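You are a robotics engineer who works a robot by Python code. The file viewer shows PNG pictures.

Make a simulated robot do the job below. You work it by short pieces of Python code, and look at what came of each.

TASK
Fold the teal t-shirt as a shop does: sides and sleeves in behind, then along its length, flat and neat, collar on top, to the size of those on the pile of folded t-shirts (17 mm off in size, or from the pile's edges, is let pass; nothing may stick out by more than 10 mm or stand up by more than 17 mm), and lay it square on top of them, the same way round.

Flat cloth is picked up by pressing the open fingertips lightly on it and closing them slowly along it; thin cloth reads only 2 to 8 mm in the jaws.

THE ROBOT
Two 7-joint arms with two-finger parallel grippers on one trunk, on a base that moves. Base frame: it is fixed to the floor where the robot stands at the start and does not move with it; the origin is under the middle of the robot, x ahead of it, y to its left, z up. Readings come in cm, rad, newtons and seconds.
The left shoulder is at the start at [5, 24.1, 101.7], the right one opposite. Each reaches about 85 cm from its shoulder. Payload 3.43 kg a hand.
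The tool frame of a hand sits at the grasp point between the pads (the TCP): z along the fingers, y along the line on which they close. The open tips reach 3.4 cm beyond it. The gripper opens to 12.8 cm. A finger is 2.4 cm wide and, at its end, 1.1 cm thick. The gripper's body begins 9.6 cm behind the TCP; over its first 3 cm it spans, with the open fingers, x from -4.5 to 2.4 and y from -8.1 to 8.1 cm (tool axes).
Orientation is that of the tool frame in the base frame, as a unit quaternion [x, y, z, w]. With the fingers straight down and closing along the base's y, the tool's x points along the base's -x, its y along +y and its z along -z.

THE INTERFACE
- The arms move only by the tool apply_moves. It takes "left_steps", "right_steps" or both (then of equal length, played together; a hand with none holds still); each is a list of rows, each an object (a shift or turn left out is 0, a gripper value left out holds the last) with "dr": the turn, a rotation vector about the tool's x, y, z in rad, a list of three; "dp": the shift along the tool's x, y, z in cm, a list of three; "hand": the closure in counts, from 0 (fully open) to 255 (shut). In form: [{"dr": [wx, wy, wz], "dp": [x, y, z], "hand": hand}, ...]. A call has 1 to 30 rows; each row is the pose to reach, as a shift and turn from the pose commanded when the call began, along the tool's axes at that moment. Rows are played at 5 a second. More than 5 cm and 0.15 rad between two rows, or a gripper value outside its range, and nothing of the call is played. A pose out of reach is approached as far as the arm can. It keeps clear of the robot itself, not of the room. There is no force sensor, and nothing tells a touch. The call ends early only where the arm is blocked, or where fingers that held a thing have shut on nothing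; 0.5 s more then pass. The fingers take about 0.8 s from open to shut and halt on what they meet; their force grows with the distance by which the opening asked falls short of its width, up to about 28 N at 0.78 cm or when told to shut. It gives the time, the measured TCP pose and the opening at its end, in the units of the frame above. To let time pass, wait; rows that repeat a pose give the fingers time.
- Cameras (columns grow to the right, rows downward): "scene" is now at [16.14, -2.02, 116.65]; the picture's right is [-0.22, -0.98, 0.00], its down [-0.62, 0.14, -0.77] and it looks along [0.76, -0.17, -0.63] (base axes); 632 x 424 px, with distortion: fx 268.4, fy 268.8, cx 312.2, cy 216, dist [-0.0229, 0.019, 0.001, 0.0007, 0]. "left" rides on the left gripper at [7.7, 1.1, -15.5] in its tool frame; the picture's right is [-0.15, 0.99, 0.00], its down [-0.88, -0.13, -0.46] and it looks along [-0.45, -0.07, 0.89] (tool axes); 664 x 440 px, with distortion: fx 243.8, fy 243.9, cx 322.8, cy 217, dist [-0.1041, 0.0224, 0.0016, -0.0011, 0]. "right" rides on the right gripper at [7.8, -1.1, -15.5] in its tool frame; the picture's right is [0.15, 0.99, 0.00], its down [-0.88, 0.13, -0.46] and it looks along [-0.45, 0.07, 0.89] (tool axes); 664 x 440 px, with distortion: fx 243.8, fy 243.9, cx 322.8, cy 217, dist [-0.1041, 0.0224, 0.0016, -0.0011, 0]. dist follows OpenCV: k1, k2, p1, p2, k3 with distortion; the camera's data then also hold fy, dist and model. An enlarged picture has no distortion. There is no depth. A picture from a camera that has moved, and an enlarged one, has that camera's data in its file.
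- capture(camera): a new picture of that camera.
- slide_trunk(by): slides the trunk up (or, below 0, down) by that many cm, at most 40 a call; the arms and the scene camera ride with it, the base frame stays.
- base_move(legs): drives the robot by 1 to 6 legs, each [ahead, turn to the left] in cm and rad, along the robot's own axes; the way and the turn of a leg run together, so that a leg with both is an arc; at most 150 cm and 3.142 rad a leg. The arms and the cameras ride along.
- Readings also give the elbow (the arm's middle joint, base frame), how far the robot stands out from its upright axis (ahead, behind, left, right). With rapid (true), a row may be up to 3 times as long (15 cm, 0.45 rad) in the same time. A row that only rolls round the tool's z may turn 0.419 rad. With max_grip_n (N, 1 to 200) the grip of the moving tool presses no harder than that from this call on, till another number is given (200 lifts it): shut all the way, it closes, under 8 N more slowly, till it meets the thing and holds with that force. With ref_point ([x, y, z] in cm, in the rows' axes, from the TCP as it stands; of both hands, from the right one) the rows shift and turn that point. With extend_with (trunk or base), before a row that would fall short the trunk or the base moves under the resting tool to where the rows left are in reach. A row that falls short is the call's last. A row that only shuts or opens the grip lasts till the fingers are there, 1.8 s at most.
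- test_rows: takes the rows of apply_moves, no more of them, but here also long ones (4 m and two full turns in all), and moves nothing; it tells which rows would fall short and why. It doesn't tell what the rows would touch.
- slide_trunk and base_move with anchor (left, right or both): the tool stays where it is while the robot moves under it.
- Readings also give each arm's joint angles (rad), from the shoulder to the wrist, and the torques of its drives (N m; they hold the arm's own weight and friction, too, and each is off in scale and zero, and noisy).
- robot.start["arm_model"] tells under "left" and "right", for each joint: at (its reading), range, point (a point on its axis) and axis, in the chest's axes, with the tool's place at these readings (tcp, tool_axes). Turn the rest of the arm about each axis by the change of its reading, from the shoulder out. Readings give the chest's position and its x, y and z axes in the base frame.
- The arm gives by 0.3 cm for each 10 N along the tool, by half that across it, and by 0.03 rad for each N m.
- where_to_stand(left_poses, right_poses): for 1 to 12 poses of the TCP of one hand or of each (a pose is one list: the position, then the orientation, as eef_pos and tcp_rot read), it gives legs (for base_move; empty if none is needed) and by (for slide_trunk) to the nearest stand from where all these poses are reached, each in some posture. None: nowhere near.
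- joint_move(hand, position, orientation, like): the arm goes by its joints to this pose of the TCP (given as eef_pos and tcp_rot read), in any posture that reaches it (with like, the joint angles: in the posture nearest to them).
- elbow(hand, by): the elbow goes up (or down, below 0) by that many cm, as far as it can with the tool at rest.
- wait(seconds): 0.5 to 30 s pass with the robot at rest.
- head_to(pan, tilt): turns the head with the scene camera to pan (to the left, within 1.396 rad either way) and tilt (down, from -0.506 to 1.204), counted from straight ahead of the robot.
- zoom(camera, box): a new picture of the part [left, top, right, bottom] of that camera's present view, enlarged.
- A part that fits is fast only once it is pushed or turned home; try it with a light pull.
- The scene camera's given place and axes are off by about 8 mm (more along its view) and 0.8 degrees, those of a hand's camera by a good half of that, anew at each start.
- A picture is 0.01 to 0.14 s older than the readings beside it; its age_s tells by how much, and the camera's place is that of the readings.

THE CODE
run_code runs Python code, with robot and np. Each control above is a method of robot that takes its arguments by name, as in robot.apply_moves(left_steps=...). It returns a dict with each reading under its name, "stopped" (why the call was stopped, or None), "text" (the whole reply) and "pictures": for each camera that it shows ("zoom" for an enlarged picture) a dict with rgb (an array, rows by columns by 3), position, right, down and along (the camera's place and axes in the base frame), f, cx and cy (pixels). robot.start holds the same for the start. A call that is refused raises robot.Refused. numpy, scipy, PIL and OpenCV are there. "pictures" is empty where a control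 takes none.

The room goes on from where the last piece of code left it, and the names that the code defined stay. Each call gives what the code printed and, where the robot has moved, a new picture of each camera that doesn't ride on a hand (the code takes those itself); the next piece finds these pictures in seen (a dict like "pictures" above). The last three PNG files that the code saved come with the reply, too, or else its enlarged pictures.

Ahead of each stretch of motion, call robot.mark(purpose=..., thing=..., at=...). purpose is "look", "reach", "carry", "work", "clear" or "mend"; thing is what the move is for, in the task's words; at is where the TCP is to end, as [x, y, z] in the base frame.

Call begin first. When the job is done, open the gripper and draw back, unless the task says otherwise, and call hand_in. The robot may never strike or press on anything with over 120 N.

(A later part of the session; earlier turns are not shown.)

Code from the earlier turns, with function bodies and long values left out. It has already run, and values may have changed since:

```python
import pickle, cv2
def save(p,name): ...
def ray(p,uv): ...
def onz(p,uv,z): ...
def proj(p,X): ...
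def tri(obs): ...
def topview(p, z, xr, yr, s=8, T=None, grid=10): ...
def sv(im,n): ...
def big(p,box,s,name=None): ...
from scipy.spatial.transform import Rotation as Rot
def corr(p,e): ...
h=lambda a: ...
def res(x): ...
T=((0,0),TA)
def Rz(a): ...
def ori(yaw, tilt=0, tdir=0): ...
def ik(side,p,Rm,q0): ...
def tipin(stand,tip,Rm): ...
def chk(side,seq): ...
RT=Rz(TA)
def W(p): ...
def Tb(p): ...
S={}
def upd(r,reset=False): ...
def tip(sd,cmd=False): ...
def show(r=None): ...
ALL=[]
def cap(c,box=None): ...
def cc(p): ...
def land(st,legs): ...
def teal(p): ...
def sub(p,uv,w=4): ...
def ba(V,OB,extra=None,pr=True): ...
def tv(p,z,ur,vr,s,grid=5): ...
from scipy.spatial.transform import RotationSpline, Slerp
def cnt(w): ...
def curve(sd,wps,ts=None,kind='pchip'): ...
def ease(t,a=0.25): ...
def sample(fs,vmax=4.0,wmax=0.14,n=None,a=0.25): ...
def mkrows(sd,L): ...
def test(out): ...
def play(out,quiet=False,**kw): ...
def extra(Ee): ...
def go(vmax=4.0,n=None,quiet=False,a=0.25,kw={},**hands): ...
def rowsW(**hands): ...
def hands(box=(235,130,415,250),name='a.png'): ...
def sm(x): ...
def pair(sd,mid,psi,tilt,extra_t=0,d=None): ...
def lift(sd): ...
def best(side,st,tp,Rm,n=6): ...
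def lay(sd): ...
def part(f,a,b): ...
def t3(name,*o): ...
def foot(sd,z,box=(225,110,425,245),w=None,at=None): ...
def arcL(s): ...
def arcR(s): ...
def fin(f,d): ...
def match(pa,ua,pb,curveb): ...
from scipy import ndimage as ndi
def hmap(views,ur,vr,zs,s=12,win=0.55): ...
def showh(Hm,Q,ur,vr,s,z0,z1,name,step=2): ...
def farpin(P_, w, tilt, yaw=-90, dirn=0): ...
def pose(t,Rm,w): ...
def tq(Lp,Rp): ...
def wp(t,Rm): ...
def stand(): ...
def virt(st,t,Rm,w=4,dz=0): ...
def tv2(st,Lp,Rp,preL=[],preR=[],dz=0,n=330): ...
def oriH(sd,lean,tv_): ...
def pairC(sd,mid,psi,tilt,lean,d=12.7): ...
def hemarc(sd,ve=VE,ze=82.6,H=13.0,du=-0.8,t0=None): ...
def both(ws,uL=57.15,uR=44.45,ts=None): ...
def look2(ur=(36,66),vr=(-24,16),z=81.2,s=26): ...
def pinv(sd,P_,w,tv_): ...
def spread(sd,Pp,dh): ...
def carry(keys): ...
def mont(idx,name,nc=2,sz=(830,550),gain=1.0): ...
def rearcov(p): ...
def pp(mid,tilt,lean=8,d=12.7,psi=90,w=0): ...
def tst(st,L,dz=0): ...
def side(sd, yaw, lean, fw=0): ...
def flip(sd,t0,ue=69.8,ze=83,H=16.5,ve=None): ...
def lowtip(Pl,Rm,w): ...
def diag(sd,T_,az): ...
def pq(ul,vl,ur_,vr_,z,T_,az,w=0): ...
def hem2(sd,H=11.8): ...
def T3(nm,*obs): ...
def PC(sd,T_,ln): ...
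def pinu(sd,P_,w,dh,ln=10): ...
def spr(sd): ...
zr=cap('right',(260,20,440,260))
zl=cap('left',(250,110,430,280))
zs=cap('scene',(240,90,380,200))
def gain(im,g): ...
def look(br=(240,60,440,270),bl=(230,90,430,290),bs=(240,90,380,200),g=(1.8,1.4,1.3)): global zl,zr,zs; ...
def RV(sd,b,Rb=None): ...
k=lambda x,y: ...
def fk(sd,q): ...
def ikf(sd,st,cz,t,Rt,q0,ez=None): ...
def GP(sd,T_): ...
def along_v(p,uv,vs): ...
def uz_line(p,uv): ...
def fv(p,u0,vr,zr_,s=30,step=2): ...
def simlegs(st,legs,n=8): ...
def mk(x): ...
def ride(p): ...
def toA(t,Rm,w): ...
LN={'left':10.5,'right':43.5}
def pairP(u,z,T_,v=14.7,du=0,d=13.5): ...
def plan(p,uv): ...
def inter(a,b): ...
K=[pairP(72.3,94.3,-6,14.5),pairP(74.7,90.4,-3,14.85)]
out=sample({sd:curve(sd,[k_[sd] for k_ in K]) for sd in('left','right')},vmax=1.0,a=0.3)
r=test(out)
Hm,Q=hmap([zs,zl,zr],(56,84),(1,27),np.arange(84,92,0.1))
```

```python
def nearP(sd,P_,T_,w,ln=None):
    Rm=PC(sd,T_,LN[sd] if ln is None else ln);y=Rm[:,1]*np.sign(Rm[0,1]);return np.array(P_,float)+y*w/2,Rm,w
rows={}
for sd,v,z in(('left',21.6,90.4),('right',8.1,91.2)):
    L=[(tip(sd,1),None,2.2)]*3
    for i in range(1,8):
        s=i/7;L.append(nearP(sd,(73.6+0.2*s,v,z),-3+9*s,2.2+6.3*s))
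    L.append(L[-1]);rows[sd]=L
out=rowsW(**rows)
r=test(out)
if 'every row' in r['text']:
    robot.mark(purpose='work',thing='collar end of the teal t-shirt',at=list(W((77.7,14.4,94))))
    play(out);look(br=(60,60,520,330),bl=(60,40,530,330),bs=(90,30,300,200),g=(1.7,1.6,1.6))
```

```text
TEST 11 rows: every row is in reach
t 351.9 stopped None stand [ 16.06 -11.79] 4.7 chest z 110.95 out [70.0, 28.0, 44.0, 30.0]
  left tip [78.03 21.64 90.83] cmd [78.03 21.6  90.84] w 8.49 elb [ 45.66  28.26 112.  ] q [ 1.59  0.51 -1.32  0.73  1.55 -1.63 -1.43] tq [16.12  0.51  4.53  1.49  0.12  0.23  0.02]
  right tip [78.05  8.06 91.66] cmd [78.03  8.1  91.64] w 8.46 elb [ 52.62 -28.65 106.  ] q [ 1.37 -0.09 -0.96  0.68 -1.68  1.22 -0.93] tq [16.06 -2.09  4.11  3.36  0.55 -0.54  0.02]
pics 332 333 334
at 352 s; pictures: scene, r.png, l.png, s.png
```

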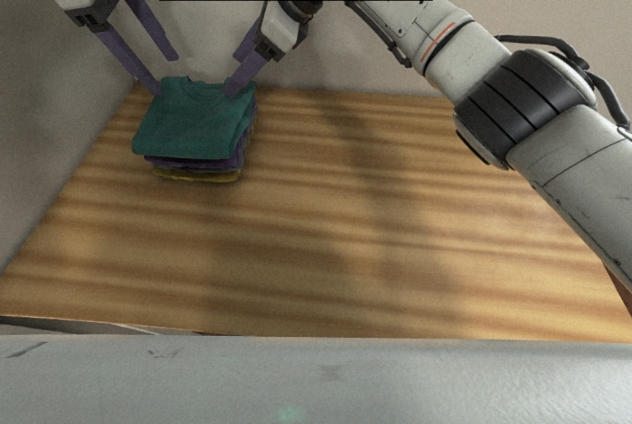

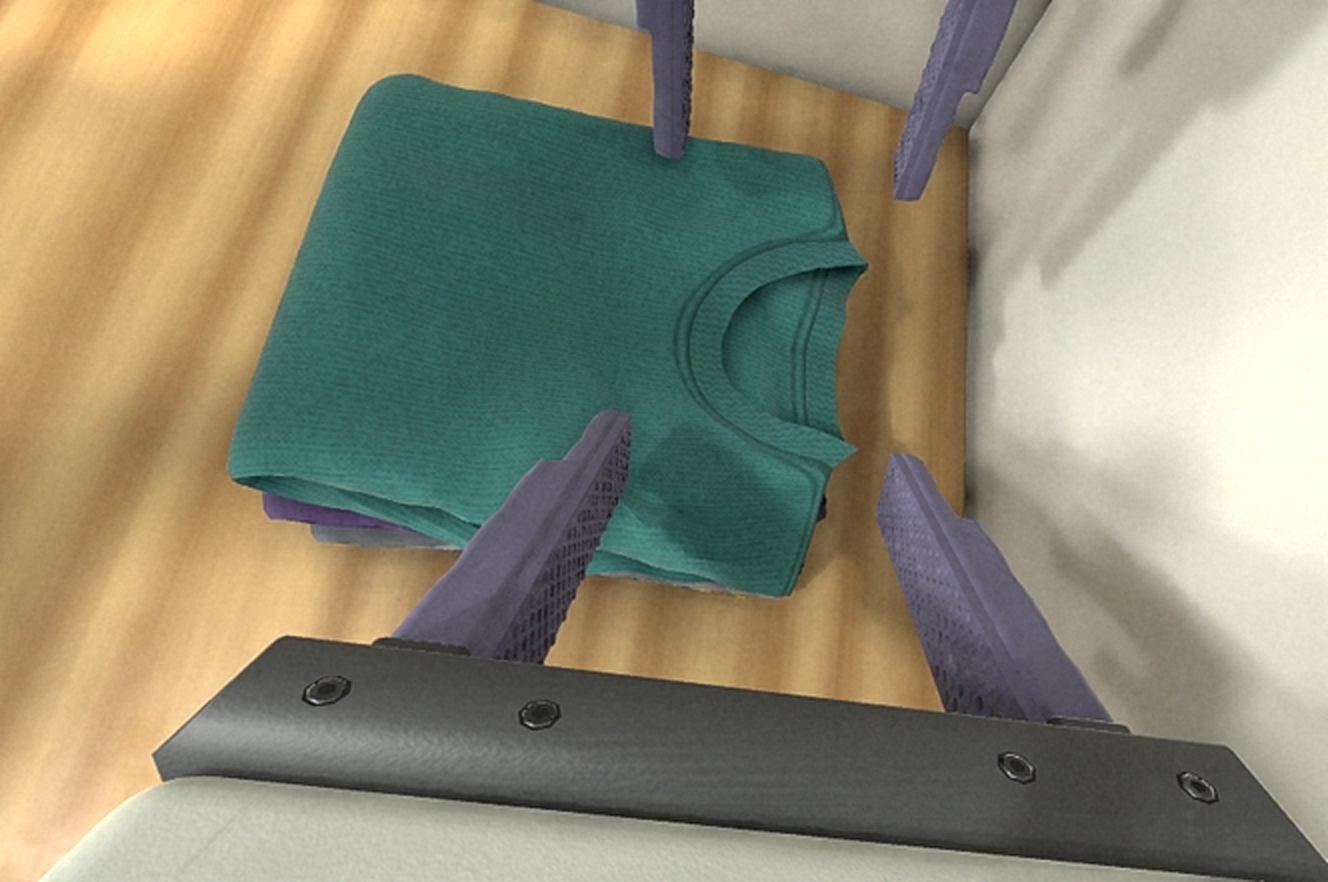

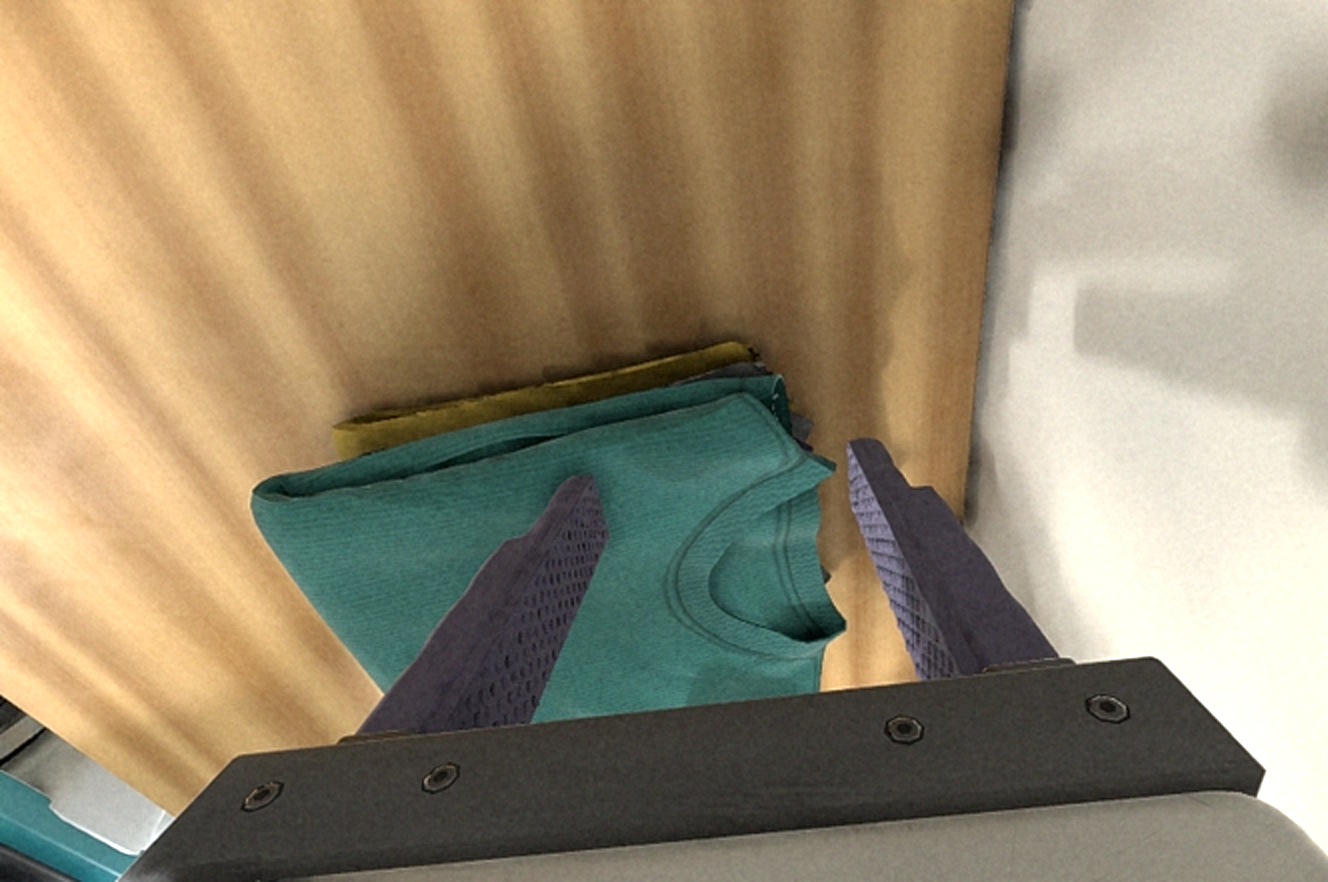

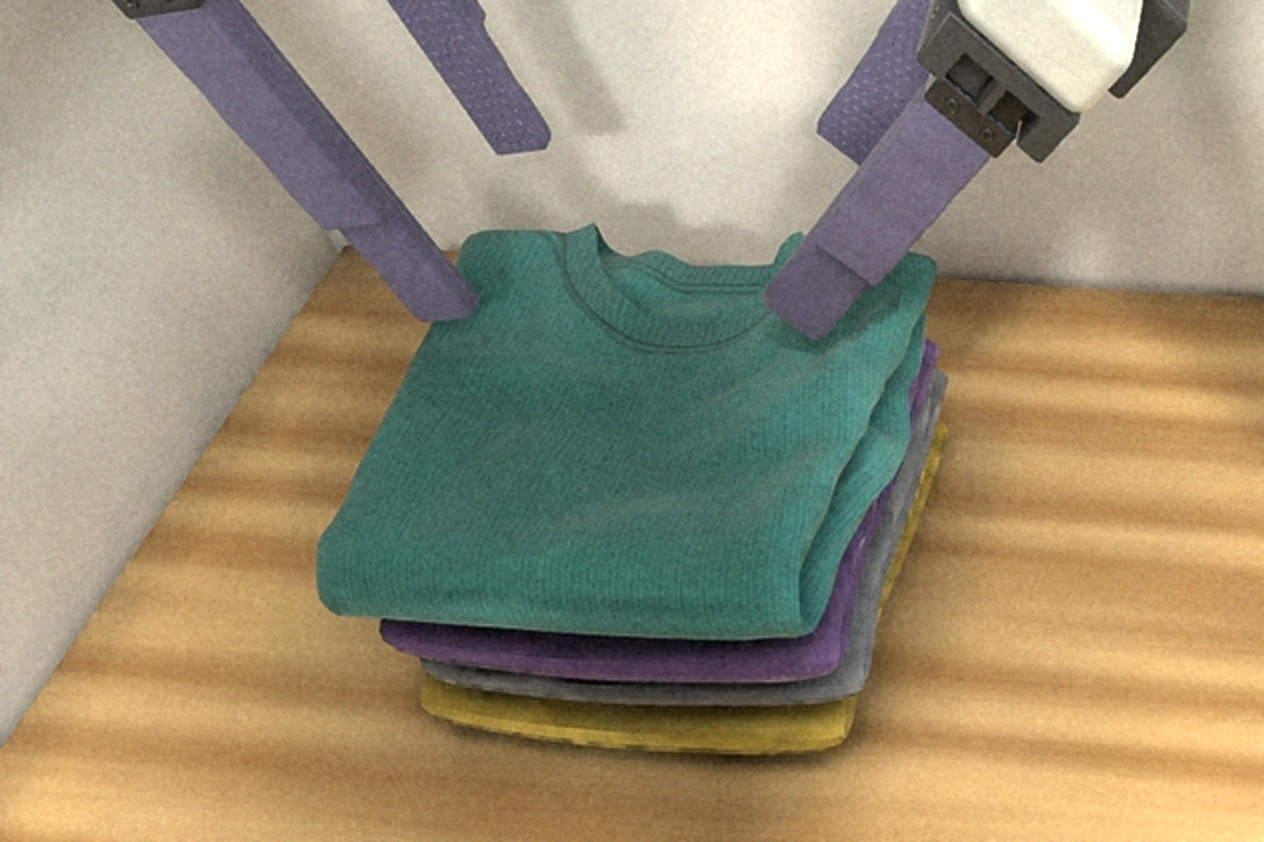

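```python
T3('collarL',(zs,h((594,224))),(zl,h((836,466))),(zr,h((868,264))))
T3('collarR',(zs,h((800,233))),(zl,h((846,627))),(zr,h((857,449))))
T3('shL',(zs,h((470,236))),(zl,h((750,393))),(zr,h((820,158))))
T3('shR',(zs,h((934,260))),(zr,h((790,597))))
T3('crestL',(zs,h((322,590))),(zl,h((253,500))),(zr,h((390,77))))
T3('crestR',(zs,h((803,627))),(zr,h((232,478))))
a,b,c=zr,zl,zs
zr=cap('right',(130,65,420,270));zl=cap('left',(130,170,430,300));zs=cap('scene',(125,65,265,190))
for z,nm,gg in((zr,'r.png',1.9),(zl,'l.png',1.8),(zs,'s.png',1.8)):
    sv(gain(cv2.resize(z['rgb'],None,fx=2,fy=2,interpolation=cv2.INTER_CUBIC),gg),nm)
print(Tb(zr['position']).round(1),Tb(zl['position']).round(1),Tb(zs['position']).round(1))
```

```text
collarL [82.63 19.95 87.97] [0.06, 0.05, 0.04]
collarR [82.7 10.8 88.1] [0.04, 0.02, 0.04]
shL [79.66 24.02 88.97] [0.21, 0.2, 0.08]
shR [80.31  4.28 88.82] [0.0, 0.0]
crestL [61.3  23.14 87.69] [0.34, 0.19, 0.38]
crestR [61.09  5.62 87.4 ] [0.17, 0.17]
[ 75.    0.6 110.5] [ 77.4  32.7 108.2] [ 30.  -10.8 122.8]
at 352 s; pictures: r.png, l.png, s.png
```

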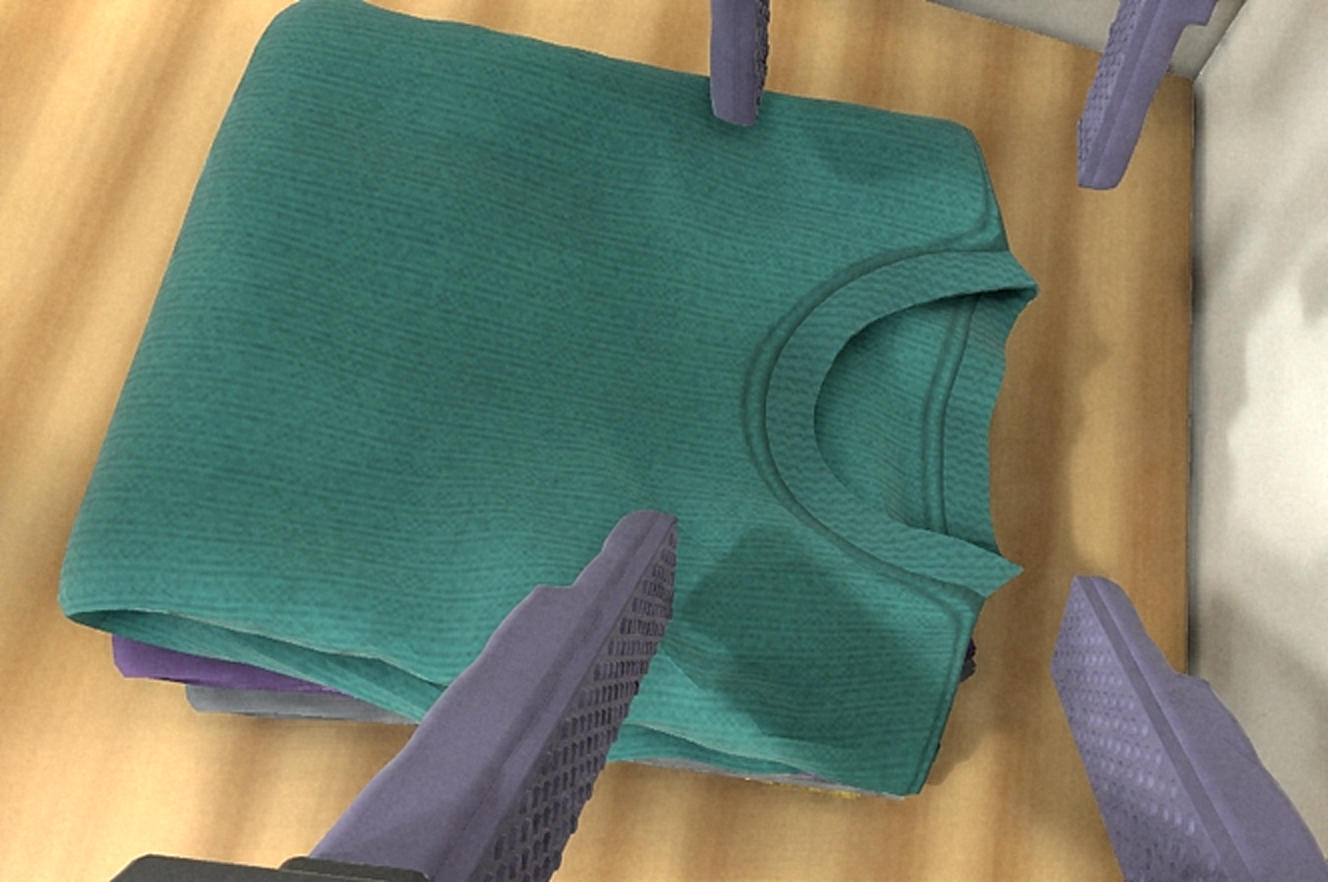

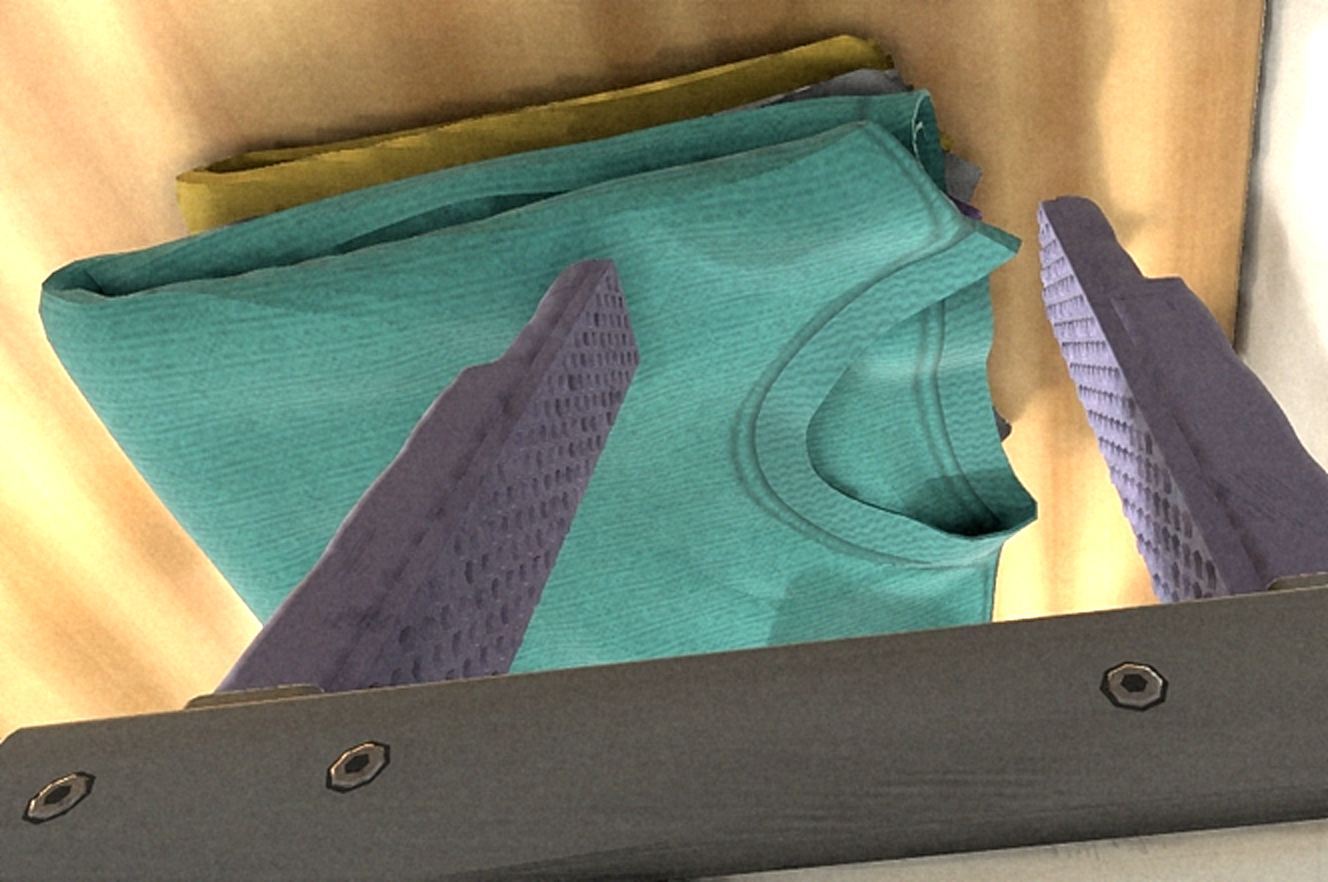

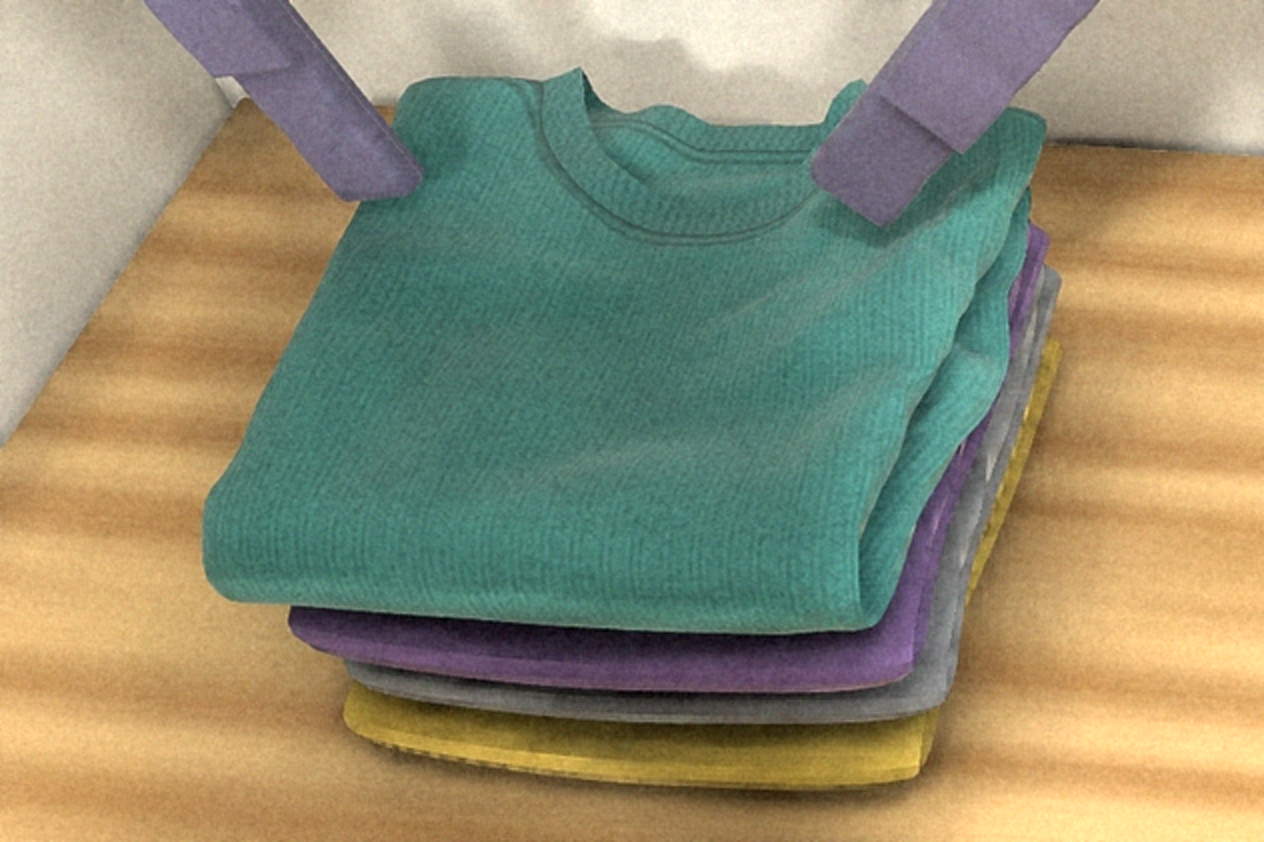

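```python
def hmap2(views,ur,vr,zs_,s=14,win=0.7,lo=0.08,hi=0.5):
    out=[]
    for z in zs_:
        G=[];M=[]
        for p in views:
            im=topview(cc(p),z,ur,vr,s,T,0).astype(np.float32);g=np.log(im[...,1]+8)
            sm=ndi.gaussian_filter(im,(1,1,0));m=((sm[...,1]>1.25*sm[...,0])&(sm[...,1]>8)).astype(np.float32);m=ndi.binary_erosion(m,iterations=2).astype(np.float32)
            g=ndi.gaussian_filter(g*m,lo*s)/np.maximum(ndi.gaussian_filter(m,lo*s),1e-3)-ndi.gaussian_filter(g*m,hi*s)/np.maximum(ndi.gaussian_filter(m,hi*s),1e-3);G.append(g*m);M.append(m)
        sc=0;n=0
        for i in range(len(G)):
            for j in range(i):
                m=M[i]*M[j];f=lambda a:ndi.gaussian_filter(a*m,win*s)
                a,b=G[i],G[j];c=f(a*b)/np.sqrt(np.maximum(f(a*a)*f(b*b),1e-14));wt=m*(f(np.ones_like(m))>0.3)
                sc=sc+c*wt;n=n+wt
        out.append(sc/np.maximum(n,1))
    out=np.array(out);return np.array(zs_)[out.argmax(0)],out.max(0)
ur,vr=(58,84),(2,26)
Hm,Q=hmap2([zl,zr],ur,vr,np.arange(86.5,91,0.05))
showh(Hm,Q+0.12,ur,vr,14,85.5,90.5,'r.png')
Hm2,Q2=hmap2([zs,zr],ur,vr,np.arange(86.5,91,0.05),lo=0.12,hi=0.7,win=0.9)
showh(Hm2,Q2+0.12,ur,vr,14,85.5,90.5,'l.png')
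sv(gain(np.hstack([tv(zl,88.3,(57,86),(1,27),28,2),tv(zr,88.3,(57,86),(1,27),28,2)]),1.8),'s.png')
for z in(86.8,87.3,87.8):print('hem L corner',Tb(onz(cc(zl),h((926,92)),z)).round(2),'hem L mid',Tb(onz(cc(zl),h((430,165)),z)).round(2),'hem R',Tb(onz(cc(zr),h((640,762)),z)).round(2))
```

```text
hem L corner [[80.89 23.65 86.8 ]] hem L mid [[69.84 24.05 86.8 ]] hem R [[73.73  4.44 86.8 ]]
hem L corner [[80.82 23.87 87.3 ]] hem L mid [[70.03 24.26 87.3 ]] hem R [[73.75  4.36 87.3 ]]
hem L corner [[80.75 24.09 87.8 ]] hem L mid [[70.21 24.46 87.8 ]] hem R [[73.77  4.28 87.8 ]]
at 352 s; pictures: r.png, l.png, s.png
```

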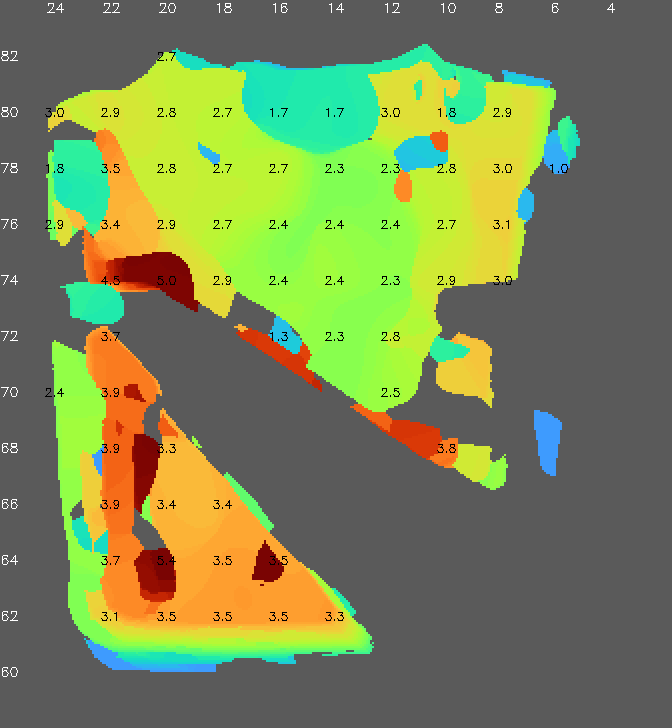

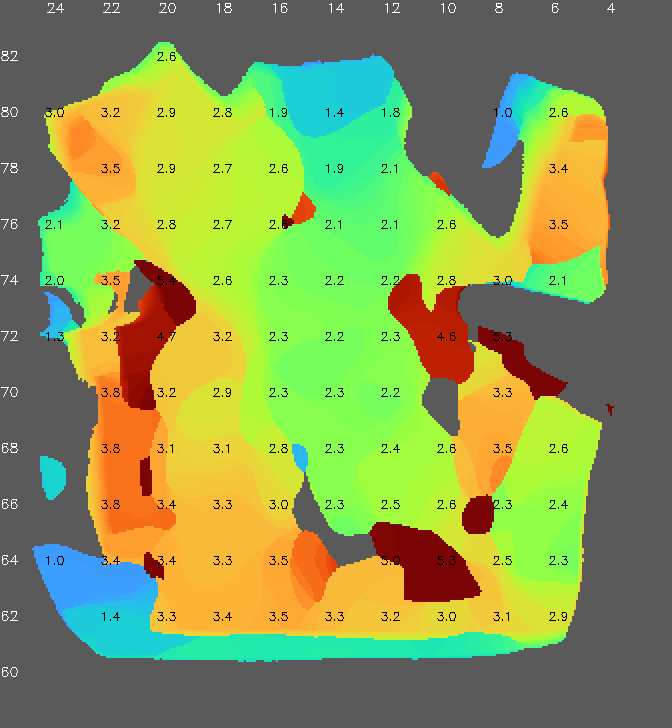

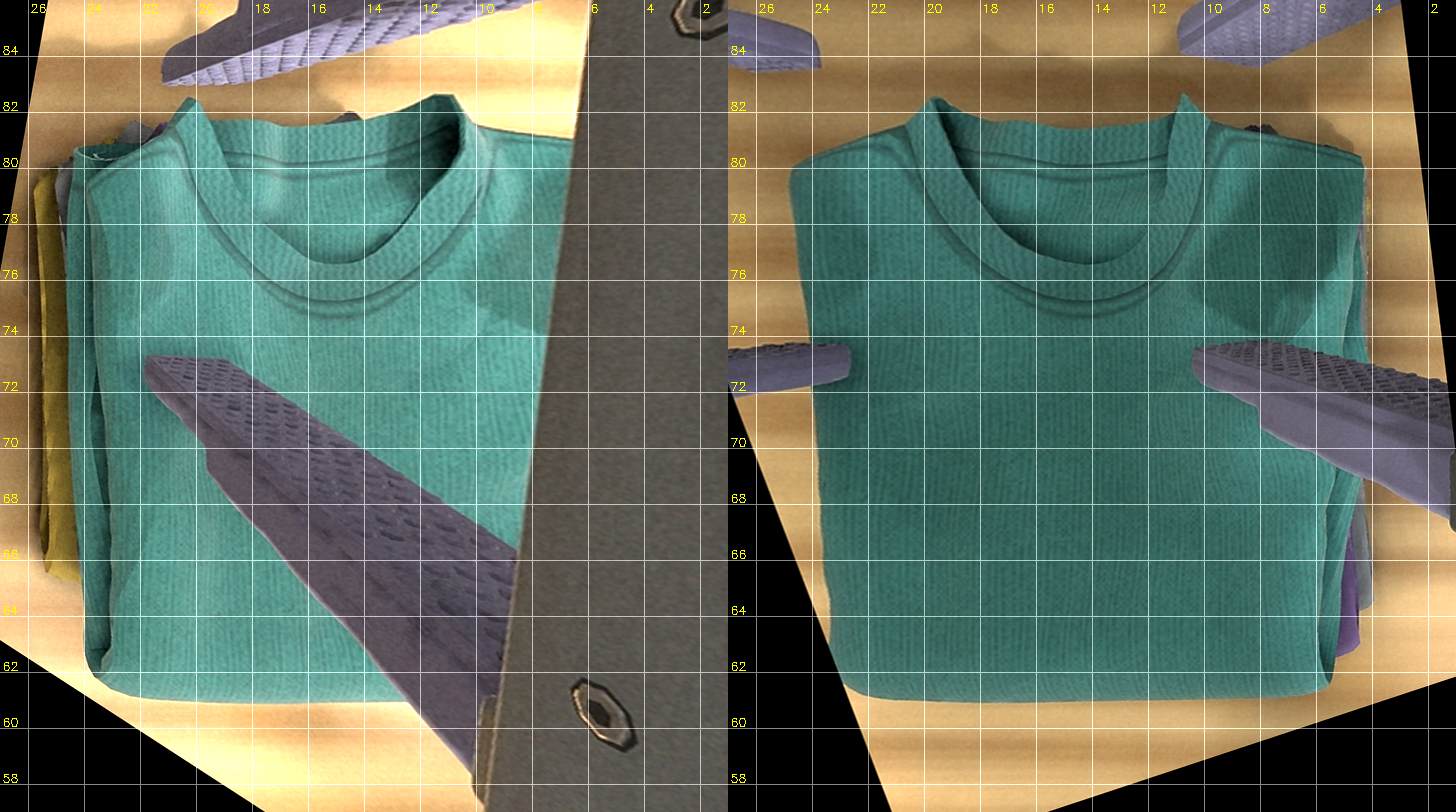

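```python
def seg(im,col):
    f=ndi.gaussian_filter(im.astype(np.float32),(1.2,1.2,0));R_,G_,B_=f[...,0],f[...,1],f[...,2]
    return (G_>1.2*R_)&(G_>6) if col=='teal' else (B_>1.15*G_)&(R_>1.02*G_)&(G_>3)
def edge(p,z,col,sd,us=np.arange(62,81,2.0),s=30):
    ur,vr=(56,86),(0,28);m=seg(topview(cc(p),z,ur,vr,s,T,0),col);m=ndi.binary_opening(m,iterations=2);out=[]
    for u in us:
        j=np.where(m[int((ur[1]-u)*s)])[0]
        out.append(np.nan if len(j)==0 else vr[1]-(j[0] if sd=='L' else j[-1]+1)/s)
    return np.array(out).round(2)
np.set_printoptions(linewidth=200,suppress=True)
print('u      ',np.arange(62,81,2.0))
for i,sd,z in((323,'R',84.6),(326,'R',84.6),(321,'R',85.2),(324,'L',84.6),(327,'L',84.6),(323,'L',85.4),(324,'R',85.4)):print('pile',i,sd,z,Tb(ALL[i]['position']).round(0),edge(ALL[i],z,'purple',sd))
for p,sd,z in((zr,'R',87.2),(zr,'R',88.4),(zl,'L',87.2),(zl,'L',86.8),(zr,'L',88.9)):print('teal',sd,z,edge(p,z,'teal',sd))
def hm_p(views,col,zs_):
    s=14;out=[]
    for z in zs_:
        G=[];M=[]
        for p in views:
            im=topview(cc(p),z,(58,84),(2,26),s,T,0).astype(np.float32);g=np.log(im.sum(2)+20);m=ndi.binary_erosion(seg(im,col),iterations=2).astype(np.float32)
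            g=ndi.gaussian_filter(g*m,1.5)/np.maximum(ndi.gaussian_filter(m,1.5),1e-3)-ndi.gaussian_filter(g*m,9)/np.maximum(ndi.gaussian_filter(m,9),1e-3);G.append(g*m);M.append(m)
        m=M[0]*M[1];f=lambda a:ndi.gaussian_filter(a*m,0.9*s);a,b=G;out.append(f(a*b)/np.sqrt(np.maximum(f(a*a)*f(b*b),1e-14))*m)
    out=np.array(out);return np.array(zs_)[out.argmax(0)],out.max(0)
Hp,Qp=hm_p([ALL[323],ALL[324]],'purple',np.arange(84,87.5,0.05));showh(Hp,Qp+0.15,(58,84),(2,26),14,84,88,'r.png')
```

```text
u       [62. 64. 66. 68. 70. 72. 74. 76. 78. 80.]
pile 323 R 84.6 [ 55.  -0. 117.] [5.03 5.2  5.33 5.3  5.17 5.17 5.03 5.07 5.03 5.1 ]
pile 326 R 84.6 [ 71.  -0. 117.] [5.2  1.27 1.17 0.87 5.3  0.63 1.07 1.03 5.07 5.  ]
pile 321 R 85.2 [ 55.   6. 119.] [4.73 4.93 5.07 5.03 5.03 5.07 5.   5.1  5.13 5.33]
pile 324 L 84.6 [ 57.  32. 114.] [21.93 21.93 21.9  22.   22.17 22.23 22.4  22.5  22.23 17.33]
pile 327 L 84.6 [ 73.  32. 114.] [ 8.07 13.17 21.87 21.97 22.1  22.23 22.37 22.5  22.67 22.53]
pile 323 L 85.4 [ 55.  -0. 117.] [22.2  22.3  22.4  22.6  22.9  23.   23.03 23.13 23.27 22.8 ]
pile 324 R 85.4 [ 57.  32. 114.] [4.7  4.9  4.87 4.9  4.73 4.93 5.03 5.17 5.23 5.4 ]
teal R 87.2 [ 5.53  5.33  5.17  4.7   7.43 10.1   4.5   4.47  4.67  4.47]
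teal R 88.4 [5.4  5.1  4.97 4.57 6.5  9.13 4.3  4.27 4.4  4.3 ]
teal L 87.2 [23.43 23.5  23.73 23.9  24.   24.1  24.1  24.2  24.2  23.97]
teal L 86.8 [23.27 23.33 23.57 23.77 23.83 23.93 23.93 24.03 24.03 23.8 ]
teal L 88.9 [22.37 22.67 22.93 23.03 23.13 23.3  23.4  23.73 23.97 23.77]
at 352 s; pictures: r.png
```

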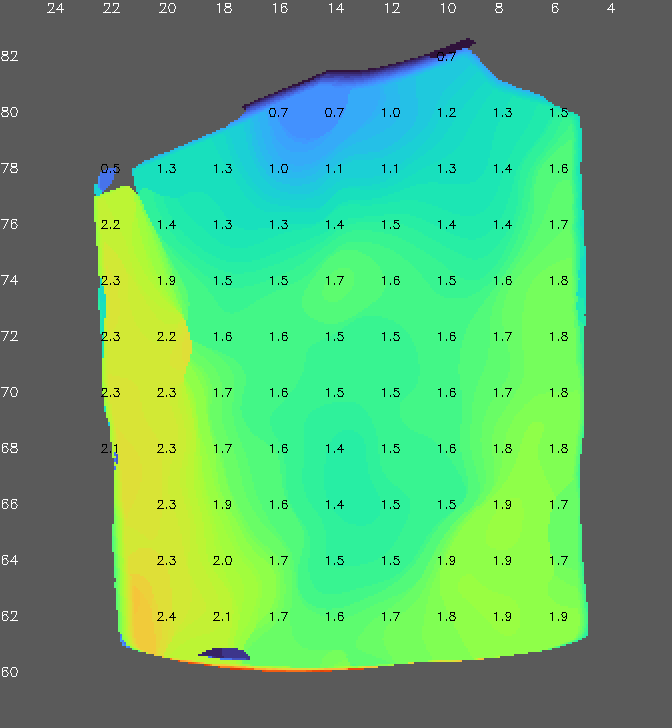

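```python
def flatR(p,az,s=1):
    p,az=np.radians([p,az]);z=np.array([np.cos(p)*np.cos(az),np.cos(p)*np.sin(az),-np.sin(p)]);y=s*np.array([np.sin(p)*np.cos(az),np.sin(p)*np.sin(az),np.cos(p)])
    return np.c_[np.cross(y,z),y,z]
st=stand();q0=np.array(S['r']['right_joint angles'])
for s in(1,-1):
    q=q0.copy();Rm=flatR(12,80,s);print('camera side',Rm[:,0].round(2),'turn',Rot.from_matrix(S['cright'][1].T@Rm).magnitude())
    f=curve('right',[lowtip((71,0,88),Rm,6)])
    for k_ in np.linspace(0,1,9):
        t,Rr,w=f(k_);q,e,el,D=ikf('right',st,110.95,t,Rr,q)
    print(q.round(2),round(e,2),el.round(0),round(D,1))
    for t in((72,7,88),(77.5,7,88)):
        q,e,el,D=ikf('right',st,110.95,lowtip(t,Rm,6)[0],Rm,q);print(q.round(2),round(e,2),el.round(0),round(D,1))
zs3=cap('scene',(215,75,265,165));sv(gain(cv2.resize(zs3['rgb'],None,fx=2,fy=2,interpolation=cv2.INTER_CUBIC),1.9),'s.png')
```

```text
camera side [-0.98  0.17 -0.  ] turn 1.490249759448835
[ 0.72  0.4  -0.74  1.52 -1.42  0.79 -2.52] 0.0 [ 44. -44.  90.] 46.9
[ 0.81  0.22 -0.81  1.37 -1.5   0.73 -2.49] 0.0 [ 46. -39.  91.] 49.8
[ 0.91  0.11 -0.74  1.05 -1.39  0.84 -2.71] 0.0 [ 48. -35.  93.] 54.8
camera side [ 0.98 -0.17  0.  ] turn 1.828137241948053
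[ 0.69  0.36 -0.68  1.52 -1.47  0.84  0.63] 0.0 [ 44. -44.  89.] 46.9
[ 0.78  0.19 -0.76  1.37 -1.56  0.77  0.65] 0.0 [ 46. -38.  90.] 49.8
[ 0.89  0.09 -0.68  1.05 -1.45  0.87  0.44] 0.0 [ 48. -35.  93.] 54.8
at 352 s; pictures: s.png
```

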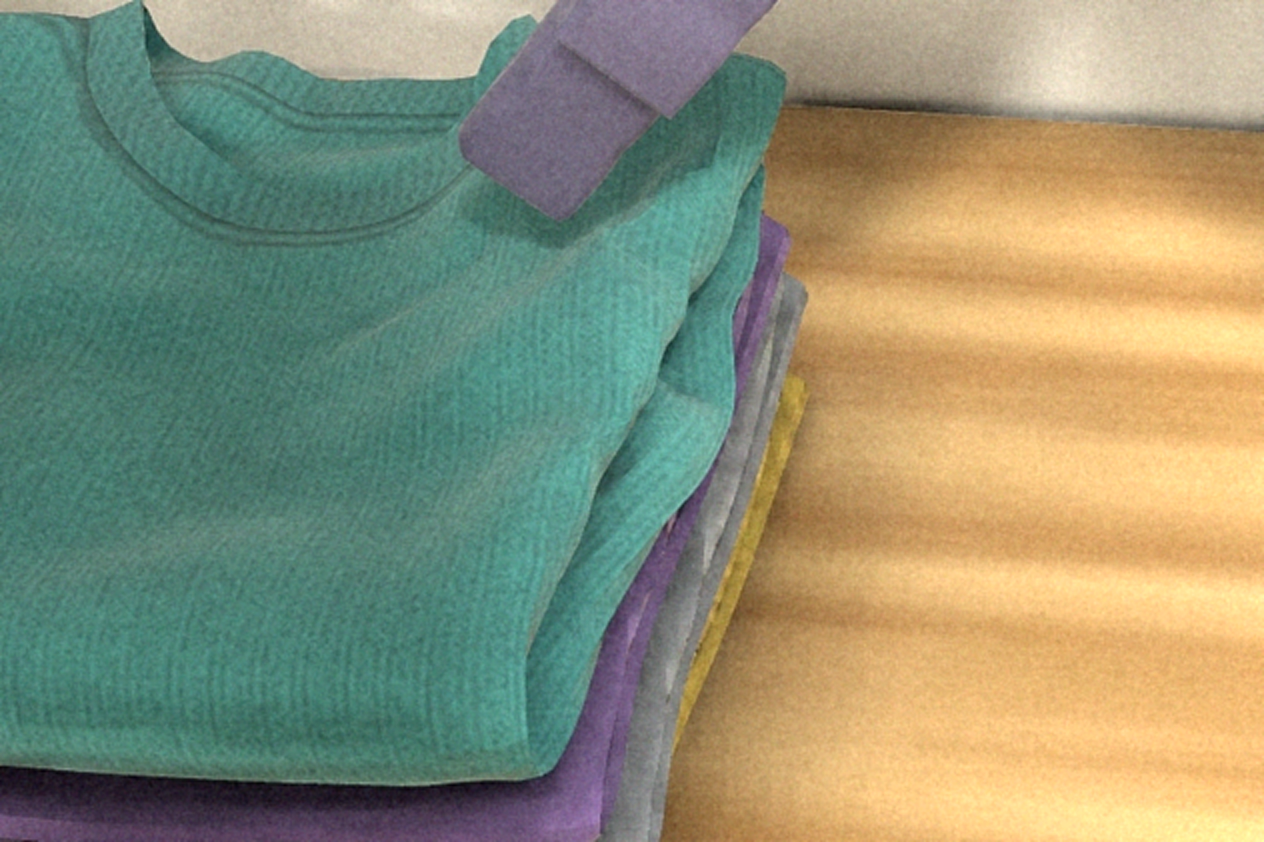

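```python
RF=flatR(12,80,1);sl=Slerp([0,1],Rot.from_matrix([S['cright'][1],RF]))
Rw=[((77,3.5,93.0),sl(0.18).as_matrix(),8),((73.8,-0.8,92.3),sl(0.62).as_matrix(),7),lowtip((71,0.5,88.3),RF,6)]
out=sample({'right':curve('right',Rw)},vmax=2.5,wmax=0.12)
r=test(out)
if 'every row' in r['text']:
    robot.mark(purpose='reach',thing='right side fold of the teal t-shirt',at=list(W(out['right'][-1][0])))
    play(out)
    zr=cap('right',(200,20,420,290));zl=cap('left',(130,170,430,300));zs=cap('scene',(125,65,285,190))
    sv(gain(np.rot90(cv2.resize(zr['rgb'],None,fx=2,fy=2,interpolation=cv2.INTER_CUBIC)),1.8).copy(),'r.png')
    sv(gain(cv2.resize(zs['rgb'],None,fx=2,fy=2,interpolation=cv2.INTER_CUBIC),1.8),'s.png');print(len(ALL)-3,Tb(zr['position']))
```

```text
TEST 22 rows: every row is in reach
t 356.7 stopped None stand [ 16.07 -11.78] 4.7 chest z 110.95 out [70.0, 28.0, 44.0, 42.0]
  left tip [78.02 21.66 90.81] cmd [78.03 21.6  90.84] w 8.49 elb [ 45.66  28.26 112.  ] q [ 1.59  0.51 -1.32  0.73  1.55 -1.63 -1.43] tq [16.19 -0.02  4.72  1.04  0.17  0.19 -0.03]
  right tip [71.17  1.07 91.27] cmd [71.11  1.11 91.23] w 6.17 elb [ 44.33 -44.04  90.3 ] q [ 0.74  0.38 -0.74  1.5  -1.43  0.8  -2.51] tq [12.28 -1.84  5.21  4.59  0.58 -0.62  0.03]
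339 [ 60.38 -16.17  94.08]
at 357 s; pictures: scene, r.png, s.png
```

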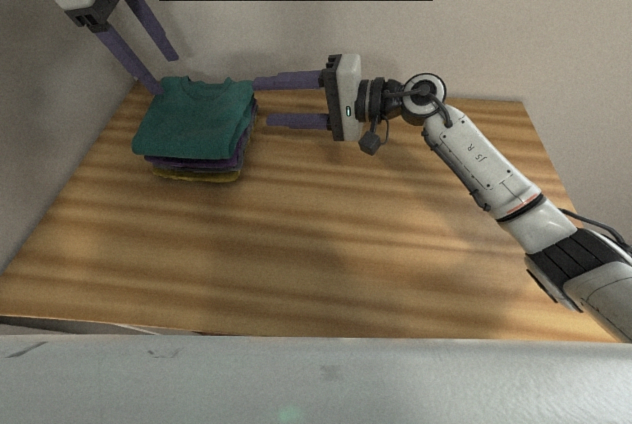

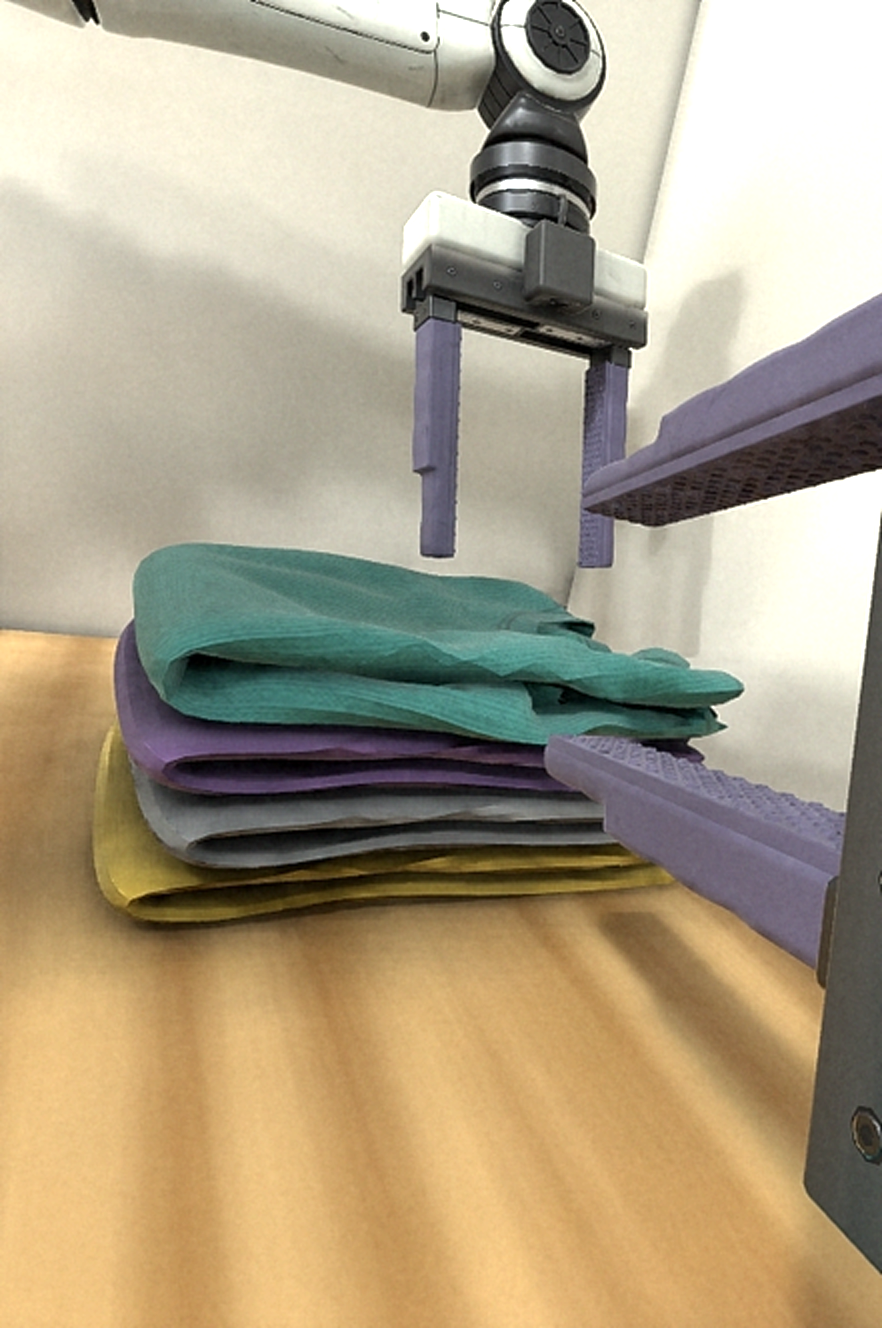

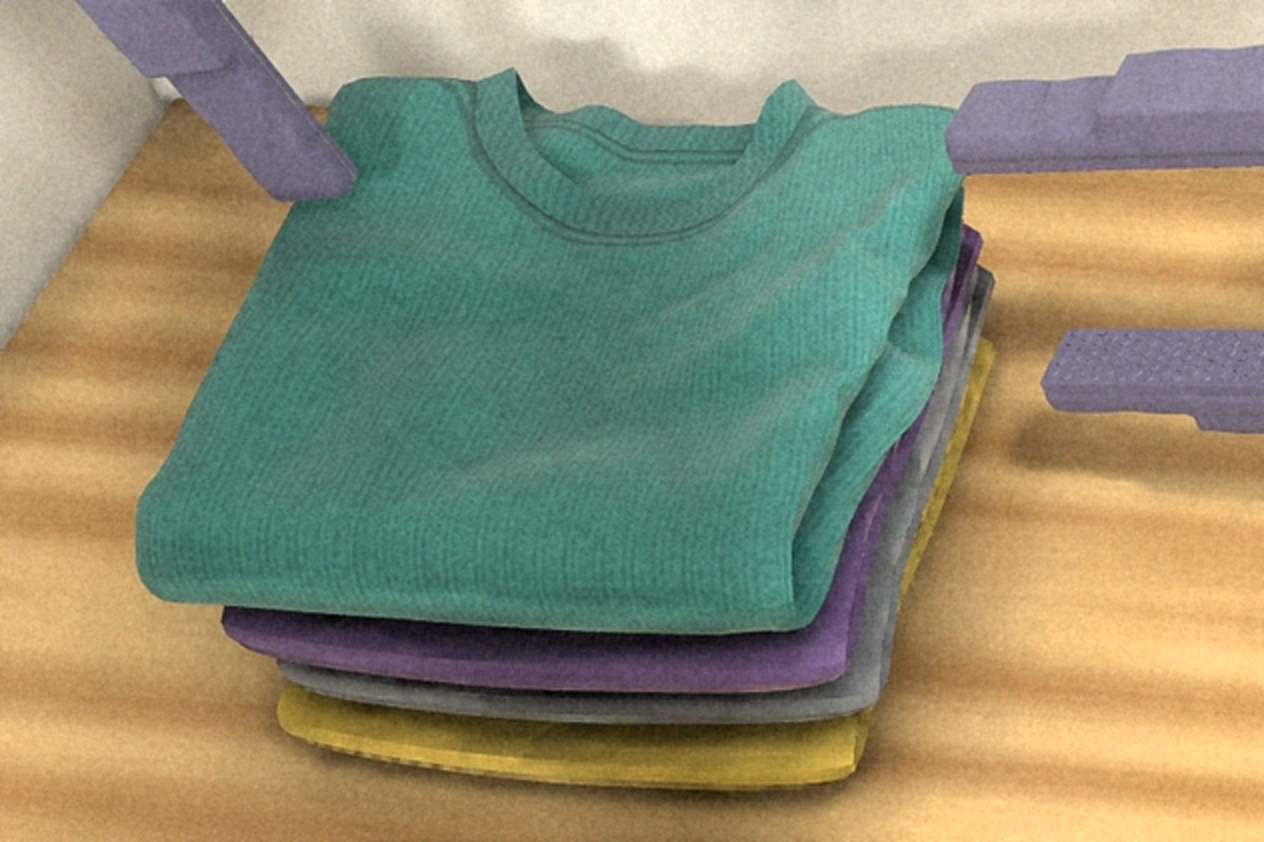

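```python
def sidev(p,v0,ur,zr_,s=60,step=1):
    uu,zz=np.meshgrid(ur[0]+np.arange(int((ur[1]-ur[0])*s))/s,zr_[1]-np.arange(int((zr_[1]-zr_[0])*s))/s)
    X=np.stack([uu.ravel(),np.full(uu.size,v0),zz.ravel()],1)@RT.T
    uv=proj(cc(p),X).reshape(*uu.shape,2).astype(np.float32);im=cv2.remap(p['rgb'],uv[...,0],uv[...,1],cv2.INTER_CUBIC);im=gain(im,2.0);ov=im.copy()
    for u in np.arange(np.ceil(ur[0]),ur[1],2):
        x=int((u-ur[0])*s);cv2.line(ov,(x,0),(x,im.shape[0]),(255,255,255),1);cv2.putText(im,'%g'%u,(x+2,12),0,0.5,(255,0,0),1)
    for z in np.arange(np.ceil(zr_[0]),zr_[1],step):
        y=int((zr_[1]-z)*s);cv2.line(ov,(0,y),(im.shape[1],y),(255,255,255),1);cv2.putText(im,'%g'%z,(2,y-2),0,0.5,(255,0,0),1)
    return cv2.addWeighted(im,0.75,ov,0.25,0)
def edgeview(box=None):
    global zr
    p=cap('right');uv=proj(cc(p),[W((u,4.6,z)) for u in(60,83) for z in(83,92)]);lo=np.maximum(uv.min(0)-4,0);hi=np.minimum(uv.max(0)+4,[664,440])
    zr=cap('right',(lo[0],lo[1],hi[0],hi[1]));return sidev(zr,4.6,(58,84),(82.5,92.5))
sv(edgeview(),'r.png')
z10=cap('right',(275,160,335,260));sv(gain(np.rot90(cv2.resize(z10['rgb'],None,fx=2,fy=2,interpolation=cv2.INTER_CUBIC)),2.2).copy(),'l.png')
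```

```text
at 357 s; pictures: r.png, l.png
```

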